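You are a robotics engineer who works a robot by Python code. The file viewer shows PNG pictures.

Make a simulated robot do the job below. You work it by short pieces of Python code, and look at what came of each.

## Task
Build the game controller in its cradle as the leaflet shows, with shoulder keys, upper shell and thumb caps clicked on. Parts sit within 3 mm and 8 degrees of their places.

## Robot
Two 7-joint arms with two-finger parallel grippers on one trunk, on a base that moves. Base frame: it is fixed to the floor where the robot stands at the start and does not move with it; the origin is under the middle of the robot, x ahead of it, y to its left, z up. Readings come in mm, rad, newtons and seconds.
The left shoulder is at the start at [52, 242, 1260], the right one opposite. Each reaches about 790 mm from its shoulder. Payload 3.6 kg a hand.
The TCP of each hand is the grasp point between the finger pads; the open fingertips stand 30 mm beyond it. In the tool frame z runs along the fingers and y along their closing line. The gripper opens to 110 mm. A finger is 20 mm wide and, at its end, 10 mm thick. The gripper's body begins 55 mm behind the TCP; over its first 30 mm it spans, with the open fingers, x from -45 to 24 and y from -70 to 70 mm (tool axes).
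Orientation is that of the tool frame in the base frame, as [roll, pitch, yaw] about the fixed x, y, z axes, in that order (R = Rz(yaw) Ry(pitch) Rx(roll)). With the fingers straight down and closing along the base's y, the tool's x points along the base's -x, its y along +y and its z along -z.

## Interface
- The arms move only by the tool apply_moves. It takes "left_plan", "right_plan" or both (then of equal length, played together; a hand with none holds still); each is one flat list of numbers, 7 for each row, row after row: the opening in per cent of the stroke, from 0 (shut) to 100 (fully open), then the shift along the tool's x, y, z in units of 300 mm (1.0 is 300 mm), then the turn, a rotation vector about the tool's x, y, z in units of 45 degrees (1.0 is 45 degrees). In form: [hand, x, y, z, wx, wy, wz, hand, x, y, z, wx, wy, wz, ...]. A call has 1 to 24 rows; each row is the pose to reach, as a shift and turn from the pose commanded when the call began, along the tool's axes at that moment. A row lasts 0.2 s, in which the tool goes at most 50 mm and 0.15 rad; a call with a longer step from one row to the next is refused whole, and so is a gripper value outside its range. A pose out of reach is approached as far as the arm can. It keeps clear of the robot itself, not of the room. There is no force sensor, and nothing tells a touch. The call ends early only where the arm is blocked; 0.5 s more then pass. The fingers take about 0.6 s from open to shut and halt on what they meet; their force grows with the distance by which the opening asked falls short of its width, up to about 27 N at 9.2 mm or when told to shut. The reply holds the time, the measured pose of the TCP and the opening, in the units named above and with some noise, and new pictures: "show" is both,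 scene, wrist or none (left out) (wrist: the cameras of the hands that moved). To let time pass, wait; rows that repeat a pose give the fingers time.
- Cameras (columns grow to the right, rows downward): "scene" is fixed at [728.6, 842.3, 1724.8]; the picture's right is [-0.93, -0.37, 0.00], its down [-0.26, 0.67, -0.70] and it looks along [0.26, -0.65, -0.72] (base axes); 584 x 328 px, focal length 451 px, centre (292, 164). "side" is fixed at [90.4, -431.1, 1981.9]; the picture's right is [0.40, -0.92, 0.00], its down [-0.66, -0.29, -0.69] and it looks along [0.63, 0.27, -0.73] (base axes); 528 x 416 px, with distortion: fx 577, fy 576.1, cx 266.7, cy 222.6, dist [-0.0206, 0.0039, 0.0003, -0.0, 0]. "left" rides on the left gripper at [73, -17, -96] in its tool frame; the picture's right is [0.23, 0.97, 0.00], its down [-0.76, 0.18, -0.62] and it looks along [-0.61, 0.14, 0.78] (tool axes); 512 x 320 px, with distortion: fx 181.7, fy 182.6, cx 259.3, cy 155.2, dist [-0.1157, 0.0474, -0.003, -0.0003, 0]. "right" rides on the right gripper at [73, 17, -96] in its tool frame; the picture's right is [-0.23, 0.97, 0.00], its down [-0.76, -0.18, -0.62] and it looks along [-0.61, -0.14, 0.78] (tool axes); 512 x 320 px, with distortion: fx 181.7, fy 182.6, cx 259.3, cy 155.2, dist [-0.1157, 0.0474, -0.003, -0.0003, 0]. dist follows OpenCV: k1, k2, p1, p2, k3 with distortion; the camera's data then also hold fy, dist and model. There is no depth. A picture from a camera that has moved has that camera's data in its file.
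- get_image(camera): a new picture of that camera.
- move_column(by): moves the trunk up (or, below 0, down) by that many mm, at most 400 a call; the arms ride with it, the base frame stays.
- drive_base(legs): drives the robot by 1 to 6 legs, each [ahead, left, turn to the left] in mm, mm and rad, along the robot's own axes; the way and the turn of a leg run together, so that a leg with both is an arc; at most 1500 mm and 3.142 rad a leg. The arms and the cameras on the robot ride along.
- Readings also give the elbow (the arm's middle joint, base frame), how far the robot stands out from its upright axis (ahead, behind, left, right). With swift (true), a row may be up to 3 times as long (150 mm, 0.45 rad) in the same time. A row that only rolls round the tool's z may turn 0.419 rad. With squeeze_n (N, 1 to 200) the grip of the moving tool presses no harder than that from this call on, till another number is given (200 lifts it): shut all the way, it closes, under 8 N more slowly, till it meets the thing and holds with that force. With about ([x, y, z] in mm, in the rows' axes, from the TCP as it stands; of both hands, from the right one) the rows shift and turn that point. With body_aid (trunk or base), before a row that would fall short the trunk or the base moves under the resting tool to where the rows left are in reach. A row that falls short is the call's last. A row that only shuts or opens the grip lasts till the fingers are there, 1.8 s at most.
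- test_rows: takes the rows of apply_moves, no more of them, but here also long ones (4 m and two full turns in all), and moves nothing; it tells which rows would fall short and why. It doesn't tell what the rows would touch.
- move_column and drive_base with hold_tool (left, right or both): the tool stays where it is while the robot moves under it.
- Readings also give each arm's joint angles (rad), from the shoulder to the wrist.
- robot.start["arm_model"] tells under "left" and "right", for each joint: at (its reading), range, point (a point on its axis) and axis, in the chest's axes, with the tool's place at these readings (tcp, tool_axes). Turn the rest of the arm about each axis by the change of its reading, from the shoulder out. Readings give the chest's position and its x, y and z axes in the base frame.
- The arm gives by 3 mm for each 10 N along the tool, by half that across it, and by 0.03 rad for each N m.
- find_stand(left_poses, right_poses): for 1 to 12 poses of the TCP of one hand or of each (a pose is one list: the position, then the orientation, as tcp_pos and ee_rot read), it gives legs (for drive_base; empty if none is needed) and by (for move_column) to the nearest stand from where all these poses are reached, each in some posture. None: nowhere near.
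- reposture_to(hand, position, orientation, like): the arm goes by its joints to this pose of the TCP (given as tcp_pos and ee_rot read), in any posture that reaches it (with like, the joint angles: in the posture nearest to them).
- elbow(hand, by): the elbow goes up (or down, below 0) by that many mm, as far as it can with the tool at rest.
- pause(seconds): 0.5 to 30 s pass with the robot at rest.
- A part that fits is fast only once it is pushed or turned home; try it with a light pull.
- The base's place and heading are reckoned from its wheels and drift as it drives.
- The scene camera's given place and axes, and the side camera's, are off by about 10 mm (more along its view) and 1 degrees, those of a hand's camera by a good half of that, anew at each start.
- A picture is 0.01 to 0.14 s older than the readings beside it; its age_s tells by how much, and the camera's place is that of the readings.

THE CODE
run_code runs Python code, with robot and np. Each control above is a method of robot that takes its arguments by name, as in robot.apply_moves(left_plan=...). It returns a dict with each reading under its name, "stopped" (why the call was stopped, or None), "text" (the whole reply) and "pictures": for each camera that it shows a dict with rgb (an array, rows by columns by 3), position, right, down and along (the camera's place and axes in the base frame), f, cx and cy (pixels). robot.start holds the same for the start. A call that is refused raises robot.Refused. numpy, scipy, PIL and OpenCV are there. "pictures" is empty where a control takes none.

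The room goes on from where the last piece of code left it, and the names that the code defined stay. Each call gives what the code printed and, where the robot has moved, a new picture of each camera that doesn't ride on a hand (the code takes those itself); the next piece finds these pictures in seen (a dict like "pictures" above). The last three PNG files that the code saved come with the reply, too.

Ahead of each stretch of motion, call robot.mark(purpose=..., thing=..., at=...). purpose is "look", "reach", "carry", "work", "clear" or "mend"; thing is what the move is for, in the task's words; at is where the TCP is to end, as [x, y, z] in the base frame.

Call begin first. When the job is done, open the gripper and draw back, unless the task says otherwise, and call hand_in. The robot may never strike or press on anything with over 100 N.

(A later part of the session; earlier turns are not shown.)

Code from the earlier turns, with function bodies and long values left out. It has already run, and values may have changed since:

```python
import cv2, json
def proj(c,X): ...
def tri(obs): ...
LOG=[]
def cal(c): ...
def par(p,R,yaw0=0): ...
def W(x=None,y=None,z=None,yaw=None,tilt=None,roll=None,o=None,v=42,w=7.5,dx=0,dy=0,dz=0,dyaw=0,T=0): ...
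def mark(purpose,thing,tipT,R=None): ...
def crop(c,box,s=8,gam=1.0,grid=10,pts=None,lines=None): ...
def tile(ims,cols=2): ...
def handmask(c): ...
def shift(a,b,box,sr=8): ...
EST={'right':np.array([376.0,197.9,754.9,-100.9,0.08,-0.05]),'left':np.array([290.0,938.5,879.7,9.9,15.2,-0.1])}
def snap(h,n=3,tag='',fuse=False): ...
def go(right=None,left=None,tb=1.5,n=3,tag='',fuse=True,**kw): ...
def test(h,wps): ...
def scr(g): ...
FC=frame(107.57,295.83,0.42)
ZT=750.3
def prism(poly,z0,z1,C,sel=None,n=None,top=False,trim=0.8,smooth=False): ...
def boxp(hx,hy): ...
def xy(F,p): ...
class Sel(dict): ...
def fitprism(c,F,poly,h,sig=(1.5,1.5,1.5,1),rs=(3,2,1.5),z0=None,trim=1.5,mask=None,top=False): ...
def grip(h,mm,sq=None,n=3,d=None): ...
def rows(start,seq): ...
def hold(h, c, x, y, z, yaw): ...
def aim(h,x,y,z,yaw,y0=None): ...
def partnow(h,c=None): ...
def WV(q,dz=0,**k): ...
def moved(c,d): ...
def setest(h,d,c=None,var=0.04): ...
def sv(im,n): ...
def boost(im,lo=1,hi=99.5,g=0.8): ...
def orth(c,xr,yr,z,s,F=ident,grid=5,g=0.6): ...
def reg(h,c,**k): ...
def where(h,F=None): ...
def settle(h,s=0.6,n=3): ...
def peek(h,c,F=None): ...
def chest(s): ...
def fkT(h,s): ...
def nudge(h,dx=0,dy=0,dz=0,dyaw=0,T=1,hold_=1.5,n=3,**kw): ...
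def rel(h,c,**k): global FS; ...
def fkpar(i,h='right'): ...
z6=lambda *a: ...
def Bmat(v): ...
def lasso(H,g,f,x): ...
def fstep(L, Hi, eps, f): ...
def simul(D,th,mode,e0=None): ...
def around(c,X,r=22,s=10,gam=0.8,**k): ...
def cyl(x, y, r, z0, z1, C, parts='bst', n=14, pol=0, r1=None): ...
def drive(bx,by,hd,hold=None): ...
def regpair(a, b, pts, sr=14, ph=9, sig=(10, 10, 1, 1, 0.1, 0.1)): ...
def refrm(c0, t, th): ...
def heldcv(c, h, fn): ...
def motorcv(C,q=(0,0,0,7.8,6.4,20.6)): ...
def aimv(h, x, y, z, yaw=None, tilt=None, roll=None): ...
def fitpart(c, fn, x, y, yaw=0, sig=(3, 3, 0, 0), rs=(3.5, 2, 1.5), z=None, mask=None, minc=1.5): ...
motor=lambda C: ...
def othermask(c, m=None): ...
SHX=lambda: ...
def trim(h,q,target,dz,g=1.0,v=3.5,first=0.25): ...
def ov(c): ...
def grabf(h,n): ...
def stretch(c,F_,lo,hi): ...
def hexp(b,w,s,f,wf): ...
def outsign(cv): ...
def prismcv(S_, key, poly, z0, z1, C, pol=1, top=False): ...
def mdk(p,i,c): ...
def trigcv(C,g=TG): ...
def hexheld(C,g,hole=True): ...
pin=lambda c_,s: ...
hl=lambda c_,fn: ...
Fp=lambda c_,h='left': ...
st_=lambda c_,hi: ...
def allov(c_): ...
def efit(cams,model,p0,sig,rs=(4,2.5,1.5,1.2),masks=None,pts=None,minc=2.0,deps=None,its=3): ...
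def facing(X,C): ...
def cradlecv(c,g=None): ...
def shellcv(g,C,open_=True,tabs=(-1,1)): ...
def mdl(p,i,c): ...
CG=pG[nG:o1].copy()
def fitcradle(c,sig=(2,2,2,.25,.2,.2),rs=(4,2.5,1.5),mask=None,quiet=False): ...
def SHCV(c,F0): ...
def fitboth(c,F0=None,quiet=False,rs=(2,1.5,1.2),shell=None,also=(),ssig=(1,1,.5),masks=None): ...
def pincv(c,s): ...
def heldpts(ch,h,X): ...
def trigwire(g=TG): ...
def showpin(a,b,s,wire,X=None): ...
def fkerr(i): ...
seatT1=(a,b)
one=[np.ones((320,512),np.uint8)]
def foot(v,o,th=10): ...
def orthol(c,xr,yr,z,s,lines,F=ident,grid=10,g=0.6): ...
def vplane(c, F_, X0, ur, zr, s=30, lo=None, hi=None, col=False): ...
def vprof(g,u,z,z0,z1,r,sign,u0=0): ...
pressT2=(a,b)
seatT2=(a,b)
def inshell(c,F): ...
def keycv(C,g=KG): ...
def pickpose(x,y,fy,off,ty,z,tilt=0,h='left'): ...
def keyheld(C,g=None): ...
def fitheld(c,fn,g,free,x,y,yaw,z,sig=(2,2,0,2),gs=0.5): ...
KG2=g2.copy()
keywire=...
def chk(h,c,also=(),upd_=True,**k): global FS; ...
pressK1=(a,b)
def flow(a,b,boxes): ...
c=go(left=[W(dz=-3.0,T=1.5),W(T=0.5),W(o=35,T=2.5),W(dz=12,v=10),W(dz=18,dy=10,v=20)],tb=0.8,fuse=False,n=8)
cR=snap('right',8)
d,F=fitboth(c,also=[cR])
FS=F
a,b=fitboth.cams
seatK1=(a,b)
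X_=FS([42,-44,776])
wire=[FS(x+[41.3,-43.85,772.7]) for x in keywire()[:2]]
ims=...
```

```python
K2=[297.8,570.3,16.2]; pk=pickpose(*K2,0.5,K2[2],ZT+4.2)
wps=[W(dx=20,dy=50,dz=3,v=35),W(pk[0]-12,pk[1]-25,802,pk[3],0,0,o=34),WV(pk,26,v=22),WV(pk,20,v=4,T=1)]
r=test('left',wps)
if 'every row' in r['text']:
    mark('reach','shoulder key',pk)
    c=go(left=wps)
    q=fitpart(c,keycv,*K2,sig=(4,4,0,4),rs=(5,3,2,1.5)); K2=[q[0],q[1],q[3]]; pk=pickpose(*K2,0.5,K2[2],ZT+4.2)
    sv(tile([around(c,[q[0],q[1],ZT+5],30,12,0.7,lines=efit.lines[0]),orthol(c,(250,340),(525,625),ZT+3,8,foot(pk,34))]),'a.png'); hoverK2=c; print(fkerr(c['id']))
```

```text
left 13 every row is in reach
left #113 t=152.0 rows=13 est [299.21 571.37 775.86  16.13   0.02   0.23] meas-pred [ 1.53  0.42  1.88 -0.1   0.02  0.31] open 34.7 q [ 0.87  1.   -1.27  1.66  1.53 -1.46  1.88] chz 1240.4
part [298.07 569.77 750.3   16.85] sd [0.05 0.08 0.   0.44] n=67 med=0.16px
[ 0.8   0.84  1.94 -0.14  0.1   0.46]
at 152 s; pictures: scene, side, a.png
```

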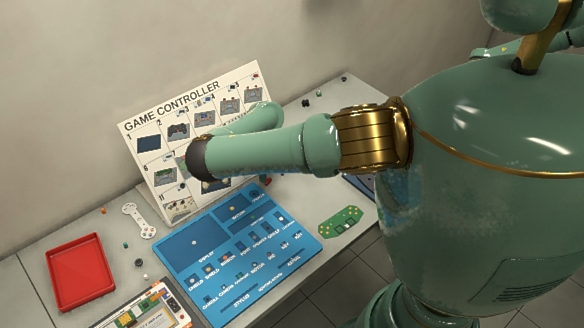

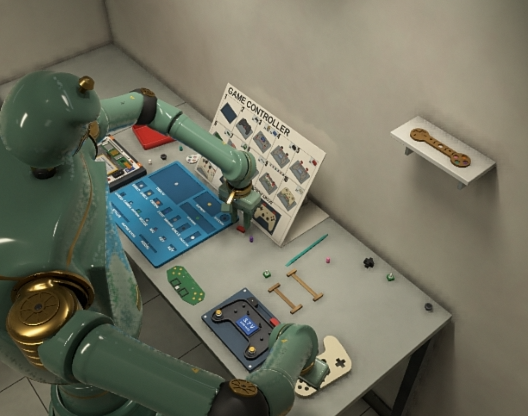

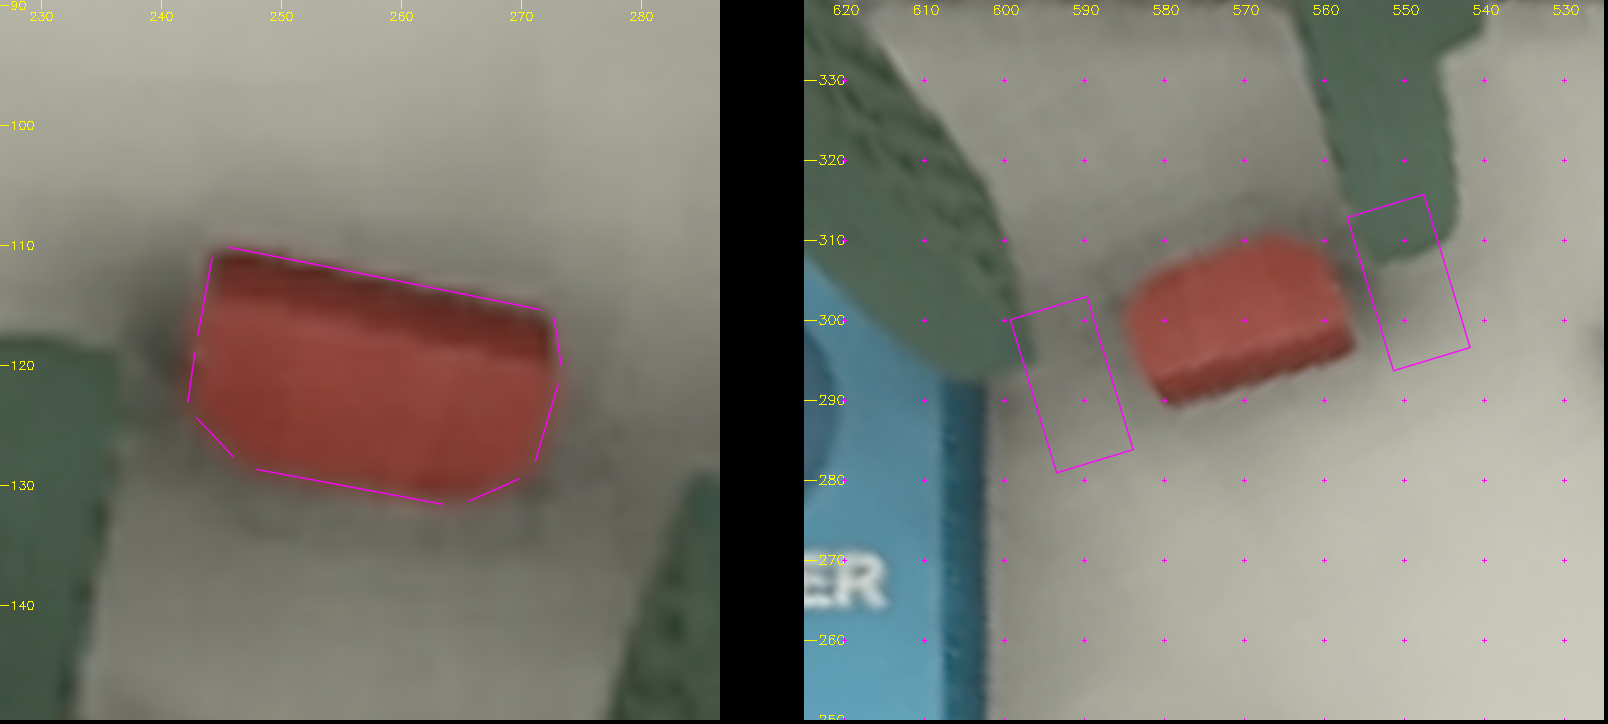

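```python
pk[3:]=EST['left'][3:]
c=go(left=[WV(pk,15,v=9,T=1.5,o=31),WV(pk,0,v=6),W(T=1)],tb=0.7,fuse=False,n=6)
q=fitpart(c,keycv,*K2,sig=(2,2,1.5,2),rs=(3,2,1.5),mask=one[0]); lowK2=c
t_=c['R'].T@(q[:3]-c['p'])-[0,0,30]; print(t_,fkerr(c['id']))
im1=around(c,[K2[0],K2[1],ZT+5],25,14,0.7,lines=efit.lines[0])
if abs(t_[1]+0.6)<1.3:
    c=grip('left',0,25,n=10)
    q2,g2=fitheld(c,keyheld,KG2,(),q[0],q[1],q[3],q[2])
    sv(tile([im1,around(c,[K2[0],K2[1],ZT+5],25,14,0.6,lines=efit.lines[0])]),'a.png'); hold('left',c,*q2); print(fkerr(c['id'])); heldK2=c
else: sv(im1,'a.png')
```

```text
left #114 t=153.5 rows=6 est [298.36 570.53 754.5   16.13   0.02   0.23] meas-pred [ 0.23  0.15  0.24 -0.02  0.01  0.09] open 31.4 q [ 0.84  0.96 -1.27  1.6   1.48 -1.41  1.85] chz 1240.4
part [297.77 569.35 751.64  16.3 ] sd [0.2  0.13 0.36 0.37] n=80 med=0.12px
[ 0.9  -0.99  2.86] [-0.18 -0.86  0.74 -0.    0.05  0.02]
left #115 t=154.1 grip -> 24.9 meas-pred [-0.2  -0.3   0.76 -0.04  0.    0.21]
part [297.28 569.52 751.64  17.2 ] g [ 4.8  12.6   3.59  7.91  7.92  8.64] sd [0.06 0.15 0.45] n=64 med=0.09px
held [ 1.32 -0.69  2.86]
[-0.18 -0.26  1.    0.09 -0.04  0.15]
at 154 s; pictures: scene, side, a.png
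```

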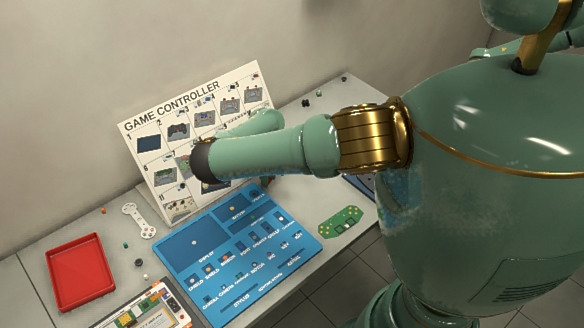

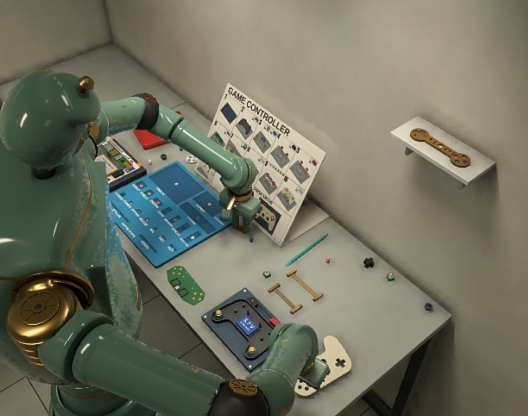

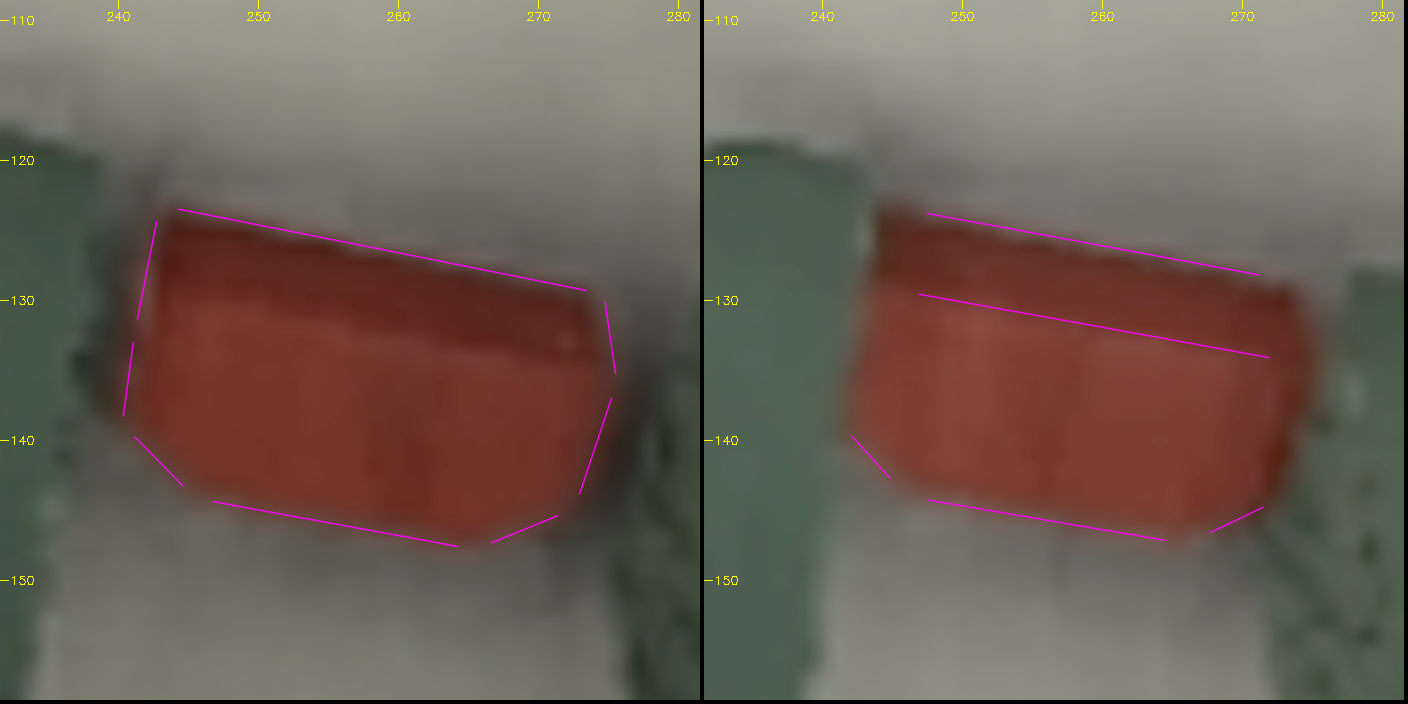

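```python
P=FS([40.6,43.65,789.5]); tg=aimv('left',*P,yaw=FS.a[2]-0.6,tilt=0,roll=0); print(tg)
wps=[W(dz=16,v=10),W(dz=34,dx=-14,dy=-20,v=25),W(tg[0]+4,tg[1]+12,tg[2]+14,tg[3],0,0),WV(tg,6,v=10),WV(tg,0,v=3.5),W(T=0.5)]
r=test('left',wps)
if 'every row' in r['text']:
    mark('carry','shoulder key',tg+[0,0,-14,0,0,0])
    c=go(left=wps,tb=1.2,n=6)
    a,q=chk('left',c,[snap('right',6)]); b=fitboth.cams[1]
    showpin(a,b,1,keywire())
```

```text
[159.09 341.07 792.36  -0.54   0.     0.  ]
left 15 every row is in reach
left #116 t=157.1 rows=14 est [158.49 340.07 791.99  -0.56   0.02   0.16] meas-pred [-0.9  -1.49 -0.56 -0.02  0.04  0.22] open 25.0 q [ 1.    0.39 -1.44  1.65  1.5  -1.79  2.29] chz 1240.4
err [-0.75  0.32 -0.73  0.1  -0.05  0.1 ] shell in cradle [9.62 0.65] -0.38 n=894 med=0.14px fk [-0.7  -1.29  0.32]
   part in shell [ 39.26  43.14 788.4 ] ypr [0.58 0.04 0.02]
at 157 s; pictures: scene, side, a.png
```

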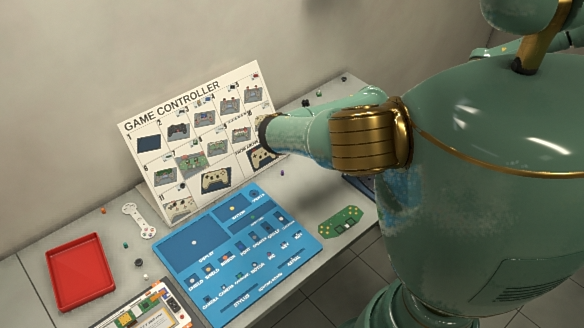

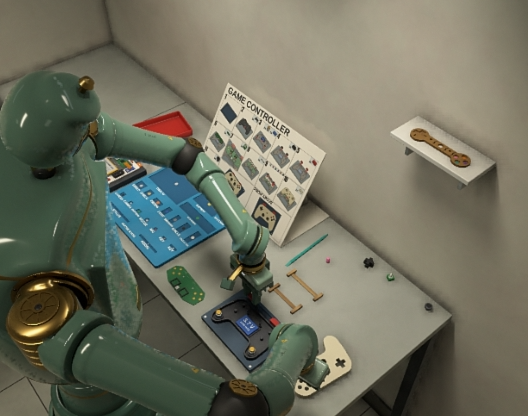

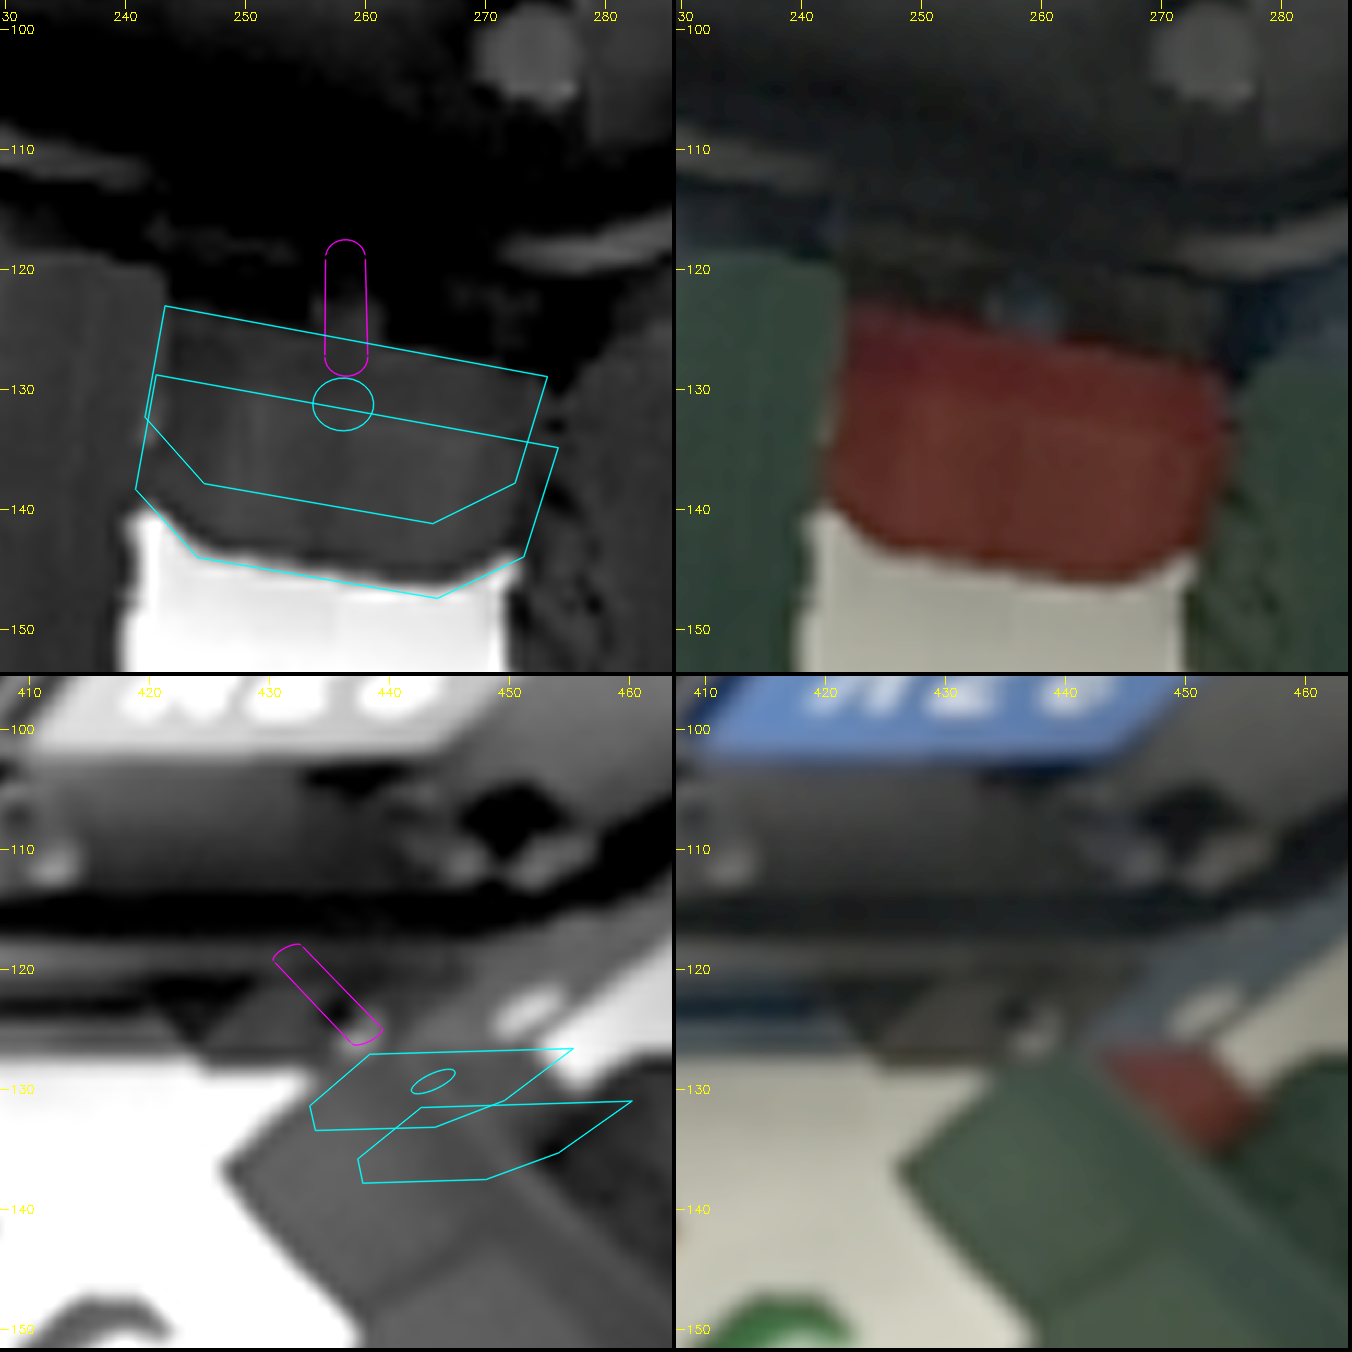

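```python
c=trim('left',q,(40.0,43.6),-6.3,v=2.5)
a,q=chk('left',c,[snap('right',5)]); b=fitboth.cams[1]
```

```text
left #118 t=158.1 rows=5 est [159.22 340.53 785.69  -0.56   0.02   0.16] meas-pred [ 0.57  0.7   1.27 -0.02  0.06  0.03] open 25.0 q [ 0.99  0.39 -1.44  1.63  1.49 -1.78  2.27] chz 1240.4
err [-0.46  0.46  0.23  0.14 -0.01  0.14] shell in cradle [9.66 0.61] -0.39 n=846 med=0.14px fk [0.17 0.28 1.44]
   part in shell [ 40.23  43.78 783.05] ypr [0.63 0.   0.06]
at 158 s; pictures: scene, side
```

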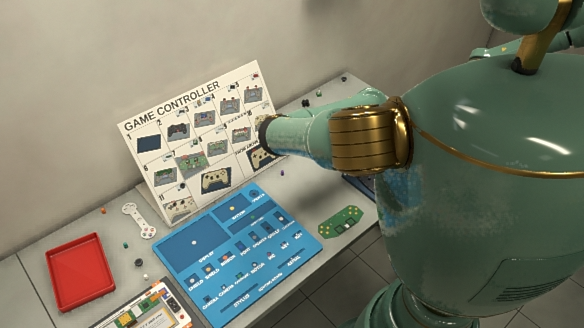

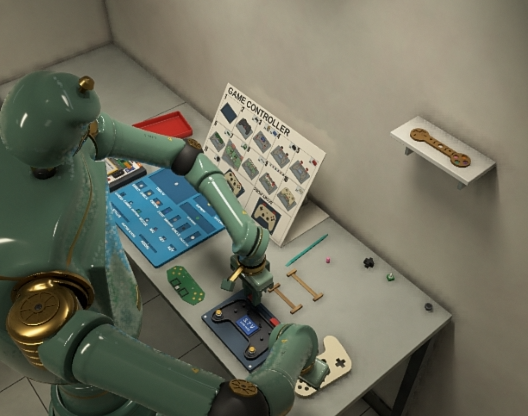

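```python
c=trim('left',q,q[:2],-7.3,v=2.2)
a,q=chk('left',c,[snap('right',5)]); b=fitboth.cams[1]
```

```text
left #120 t=159.2 rows=5 est [159.22 340.53 778.39  -0.56   0.02   0.16] meas-pred [ 0.26 -0.67  2.19 -0.07  0.06  0.23] open 25.0 q [ 0.98  0.38 -1.44  1.61  1.47 -1.77  2.26] chz 1240.4
err [-0.49  0.36  0.99  0.1   0.02  0.28] shell in cradle [9.89 0.51] -0.35 n=834 med=0.15px fk [ 0.27 -0.07  2.37]
   part in shell [ 40.01  43.78 776.51] ypr [ 0.55 -0.03  0.21]
at 159 s; pictures: scene, side
```

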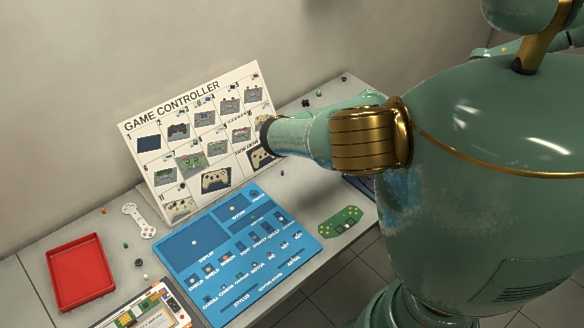

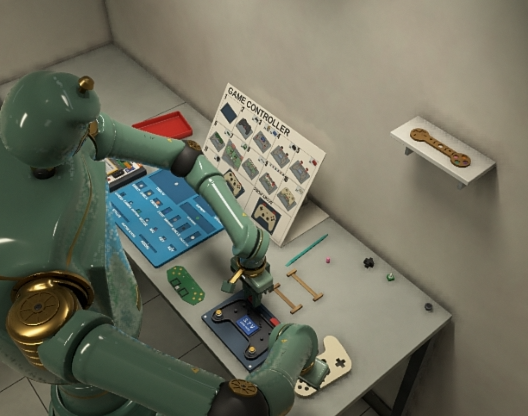

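```python
mark('work','shoulder key',EST['left']+[0,0,-2,0,0,0])
c=go(left=[W(dz=-6.5,v=2.0),W(T=1.0)],tb=0.5,fuse=False,n=6)
a,q=chk('left',c,[snap('right',6)]); b=fitboth.cams[1]; pressK2=(a,b)
```

```text
left #122 t=160.3 rows=5 est [159.22 340.53 771.89  -0.56   0.02   0.16] meas-pred [ 0.3  -0.78  8.59 -0.1  -0.01  0.2 ] open 25.0 q [ 0.98  0.38 -1.44  1.61  1.47 -1.76  2.25] chz 1240.8
err [-0.32  0.35  7.32  0.01 -0.03  0.2 ] shell in cradle [10.    0.49] -0.41 n=817 med=0.15px fk [-0.16 -0.67  9.56]
   part in shell [ 40.02  43.82 776.34] ypr [0.52 0.02 0.12]
at 160 s; pictures: scene, side
```

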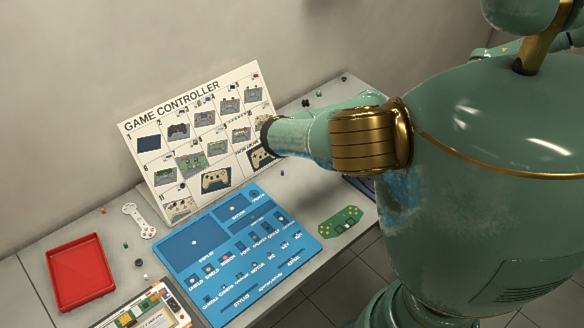

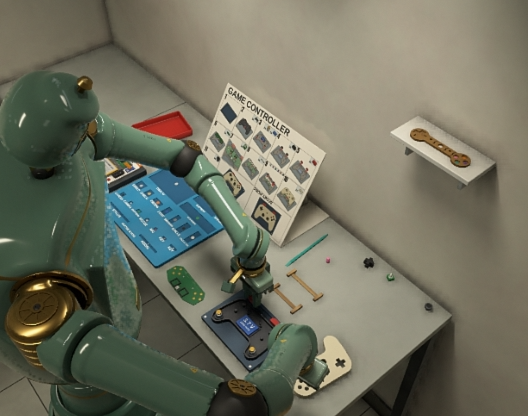

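```python
c=go(left=[W(dz=10.6,v=4),W(T=1.2)],tb=0.5,fuse=False,n=8); cR=snap('right',8); print(fkerr(c['id']))
pullK2=(c,cR)
ims=[crop(x,(215,75,305,150),9,0.5) for x in(pressK2[0],c)]+[crop(x,(380,85,470,160),9,0.5) for x in(pressK2[1],cR)]
sv(tile(ims),'a.png')
def flows(a,b,items,r=6):
    for nm,X in items:
        u=proj(a,X)[0].astype(int)
        if r<u[0]<511-r and r<u[1]<319-r: print(nm,np.round(shift(a,b,(u[0]-r,u[1]-r,u[0]+r+1,u[1]+r+1),4)[0],2),end='; ')
    print()
items=[('post R',FS([19.9,-51.9,770])),('post L',FS([19.9,51.9,770])),('post L2',FS([-6,52,770])),('batt',FS([-5,0,770])),('key1',FS([43,-44,778])),('screwFR',FC(scr(CG))[0]),('screwFL',FC(scr(CG))[2])]
flows(pressK2[0],c,items); flows(pressK2[1],cR,items)
```

```text
left #124 t=161.4 rows=5 est [159.22 340.53 782.49  -0.56   0.02   0.16] meas-pred [1.03 0.17 0.05 0.01 0.13 0.1 ] open 25.0 q [ 0.98  0.39 -1.44  1.62  1.48 -1.77  2.26] chz 1241.7
[-2.47 -0.61  2.03 -0.07  0.08  0.1 ]
post R [0.06 0.12]; post L [-0.44 -0.13]; post L2 [-0.18 -0.14]; batt [0.09 0.13]; key1 [ 0.01 -0.09]; screwFR [ 2.13 -2.11]; screwFL [-0.04 -1.93]; 
post R [1.29 1.32]; post L [1.54 0.61]; post L2 [1.3  0.78]; batt [1.17 0.96]; key1 [1.29 1.32]; screwFR [ 0.79 -0.31]; screwFL [1.32 1.09];
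at 161 s; pictures: scene, side, a.png
```

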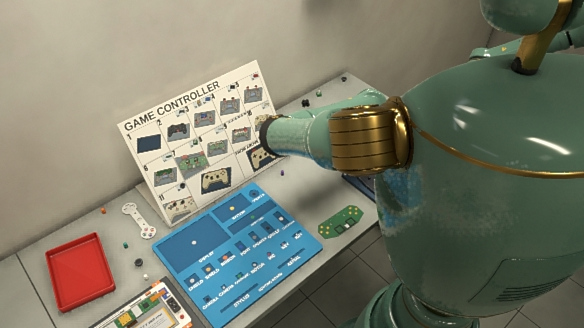

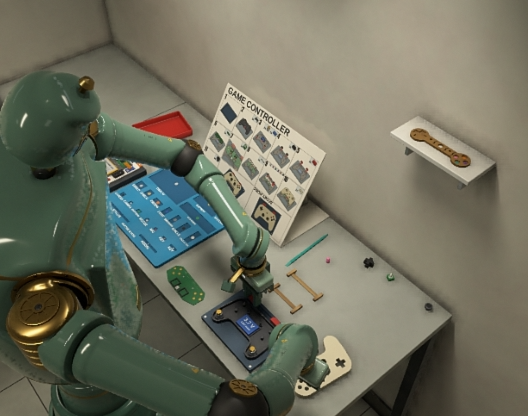

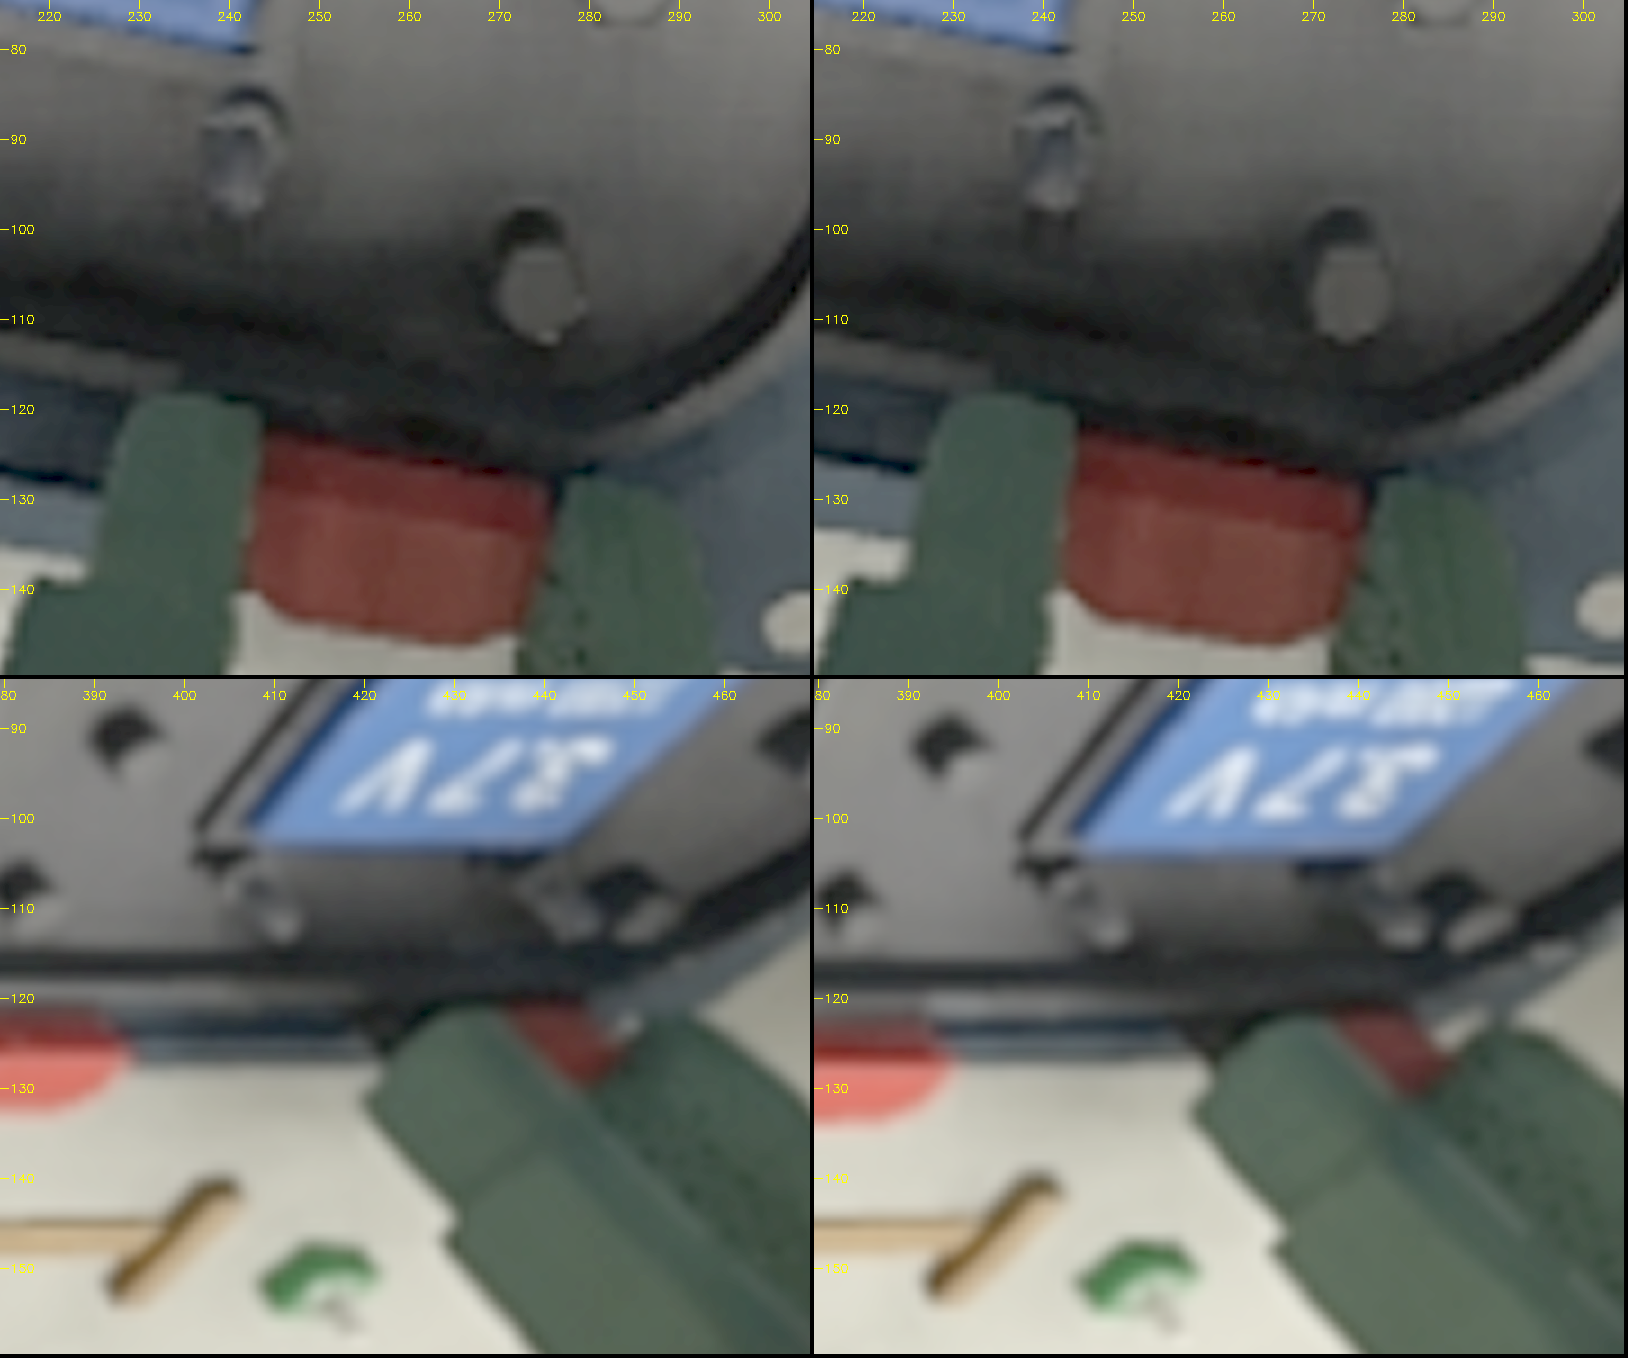

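```python
mark('clear','shoulder key',EST['left']+[-10,25,36,0,0,0])
c=go(left=[W(dz=-3.4,T=1.5),W(T=0.5),W(o=35,T=2.5),W(dz=12,v=10),W(dx=-10,dz=24,dy=25,v=22)],tb=0.8,fuse=False,n=10)
cR=snap('right',10); d,F=fitboth(c,also=[cR]); FS=F; a,b=fitboth.cams; seatK2=(a,b); print(fkerr(c['id']))
sv(cv2.resize((255*(c['rgb']/255.)**0.7).astype(np.uint8),None,fx=3,fy=3,interpolation=cv2.INTER_CUBIC),'a.png')
sv(orth(a,(0,130),(410,610),ZT+1.6,8,grid=10),'b.png')
```

```text
left #126 t=163.8 rows=9 est [149.22 365.53 815.09  -0.56   0.02   0.16] meas-pred [ 0.61  0.05  0.32 -0.    0.08 -0.  ] open 35.5 q [ 1.02  0.48 -1.44  1.81  1.56 -1.85  2.38] chz 1241.8
err [-0.24  0.51 -0.09  0.16  0.06  0.06] shell in cradle [10.28  0.77] -0.29 sd [0.05 0.05 0.04] n=904 med=0.13px
[-1.96 -0.46  2.87 -0.02  0.08 -0.13]
at 164 s; pictures: scene, side, a.png, b.png
```

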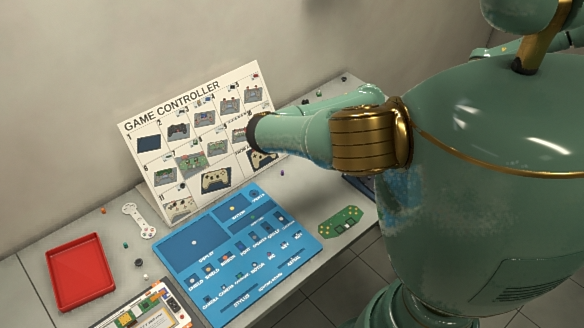

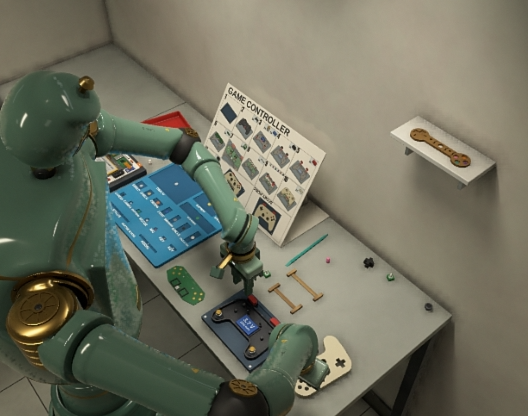

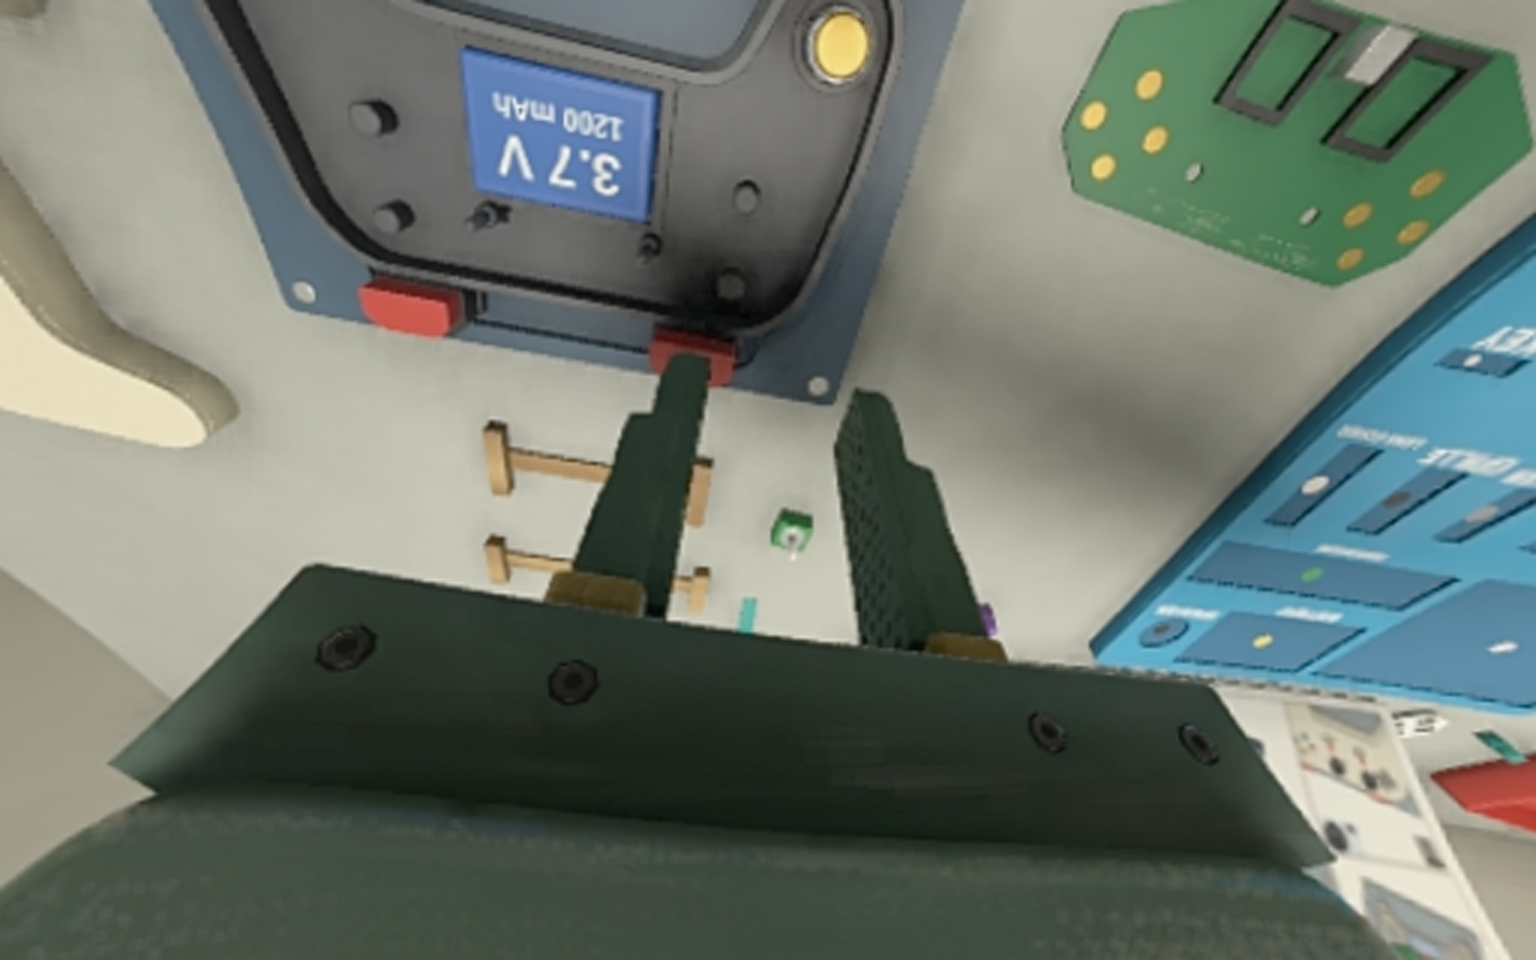

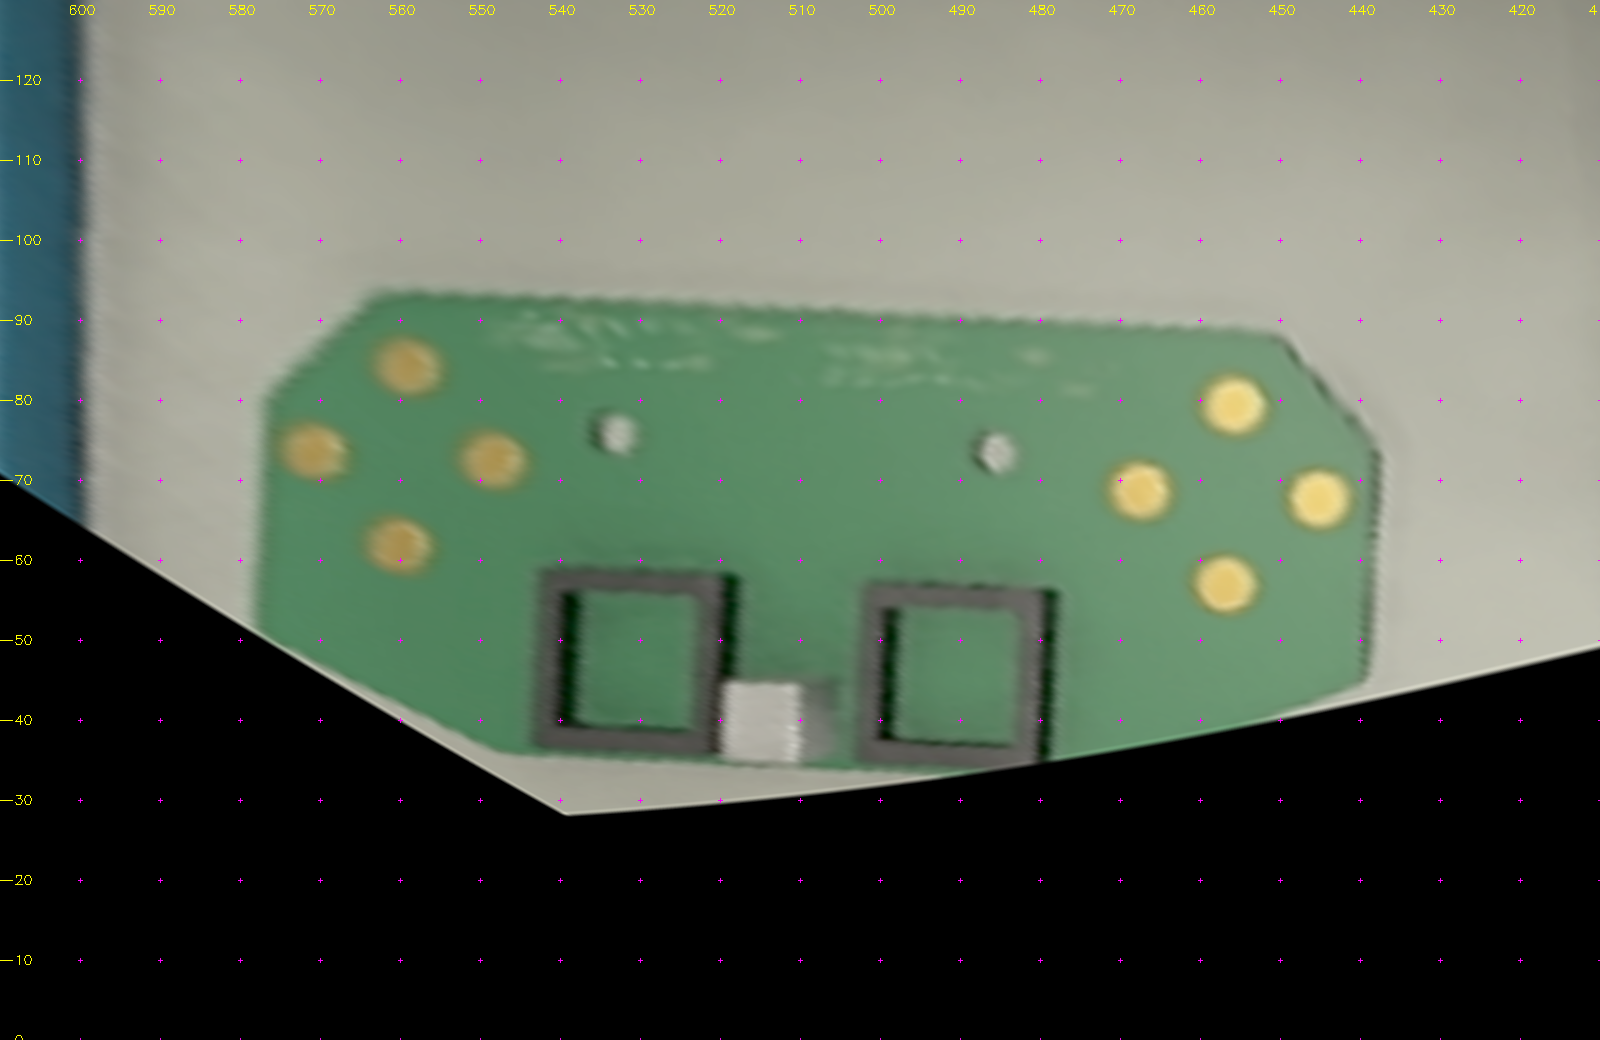

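```python
def reg(pair):
    d,F=fitboth(cal(LOG[pair[0]['id']]) if fkerr(pair[0]['id'])[2]<4 else pair[0],also=[cal(LOG[pair[1]['id']])],quiet=True,masks=[othermask(pair[0],handmask(pair[0])) if False else handmask(pair[0]),handmask(pair[1])]); return fitboth.cams[0],F
views=[seatT1[0],seatT2[0],seatK1[0],seatK2[0],pressK2[0],pressT2[0]]
pads0=np.array([(84.3,559),(73.6,571),(72.6,548.5),(62,560),(79.3,455.8),(68.7,467.5),(67.7,445.2),(57,456.8)])
def ctr(c,X,R,ch,sign=1,z=None):
    # centre of a flat disc of radius R, measured in a rectified patch
    s=6; n=int((R+3)*s); xx,yy=np.meshgrid((np.arange(-n,n+1))/s,(np.arange(-n,n+1))/s); X=np.array(X,float)
    G=c['rgb'].astype(np.float32)@np.float32(ch)*sign; m=handmask(c) if ctr.mask else np.ones(G.shape,np.uint8)
    for it in range(6):
        uv=proj(c,np.c_[X[0]+xx.ravel(),X[1]+yy.ravel(),np.full(xx.size,X[2])]).astype(np.float32); d=np.hypot(xx,yy); k=d.ravel()<R+1.5
        if uv[k].min()<1 or uv[k,0].max()>510 or uv[k,1].max()>318 or not m[uv[k,1].astype(int),uv[k,0].astype(int)].all(): return None
        p=cv2.remap(G,uv[:,0].reshape(xx.shape),uv[:,1].reshape(xx.shape),cv2.INTER_CUBIC); bg=np.median(p[(d>R+1.3)&(d<R+2.8)]); pk=np.median(p[d<R*0.55])
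        if pk-bg<4: return None
        w=np.clip(((p-bg)/(pk-bg)-0.25)*2,0,1)*(d<R+1.5); X[:2]+=[(w*xx).sum()/w.sum(),(w*yy).sum()/w.sum()]
    return proj(c,X)[0]
ctr.mask=True
GOLD=(1,0,-0.3)
for p in pads0:
    ob=[(v,ctr(v,[*p,ZT+1.6],4,GOLD)) for v in views]; ob=[o for o in ob if o[1] is not None]
    X,r=tri(ob); print(X,[o[0]['id'] for o in ob],np.abs(r).max())
```

```text
[ 105.16 1051.62  320.32] [126] 0.0
[ 75.18 344.44 939.56] [126] 1.7813128154444984e+19
[ 74.02 432.38 858.83] [126] 0.0
[ 39.17 918.15 439.92] [126] 0.0
[ 79.63 457.08 749.42] [82, 95, 111, 126, 122, 93] 0.7
[ 68.76 469.04 749.36] [82, 95, 126, 122, 93] 0.4
[ 67.79 446.31 749.45] [82, 95, 111, 126, 122, 93] 0.8
[ 56.88 458.3  749.28] [82, 126, 122] 0.5
at 164 s; pictures: none, as the robot has not moved
```

```python
SV={}
for i in (74,76,82,87,93,95,100,111,116,122,126):
    c0=cal(LOG[i]); e=fkerr(i)
    if e[2]>3.5: c0=moved(c0,[0,0,e[2]-1.9])
    d,F=fitboth(c0,also=[cal(LOG[i+1])],quiet=True,masks=[handmask(c0),handmask(LOG[i+1])])
    SV[i]=inshell(fitboth.cams[0],F); SV[i]['mask']=handmask(c0); SV[i]['tab']=fitboth.cams[0]
ims=[]
ids=(74,82,87,95,100,111,122,126)
for y in(26,-22):
    for i in ids: ims.append(around(SV[i],[13.8,y,774],11,20,0.6,grid=4,pts=proj(SV[i],[[13.8,y,779],[13.8,y,771]])))
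sv(tile(ims,4),'a.png')
```

```text
at 164 s; pictures: a.png
```

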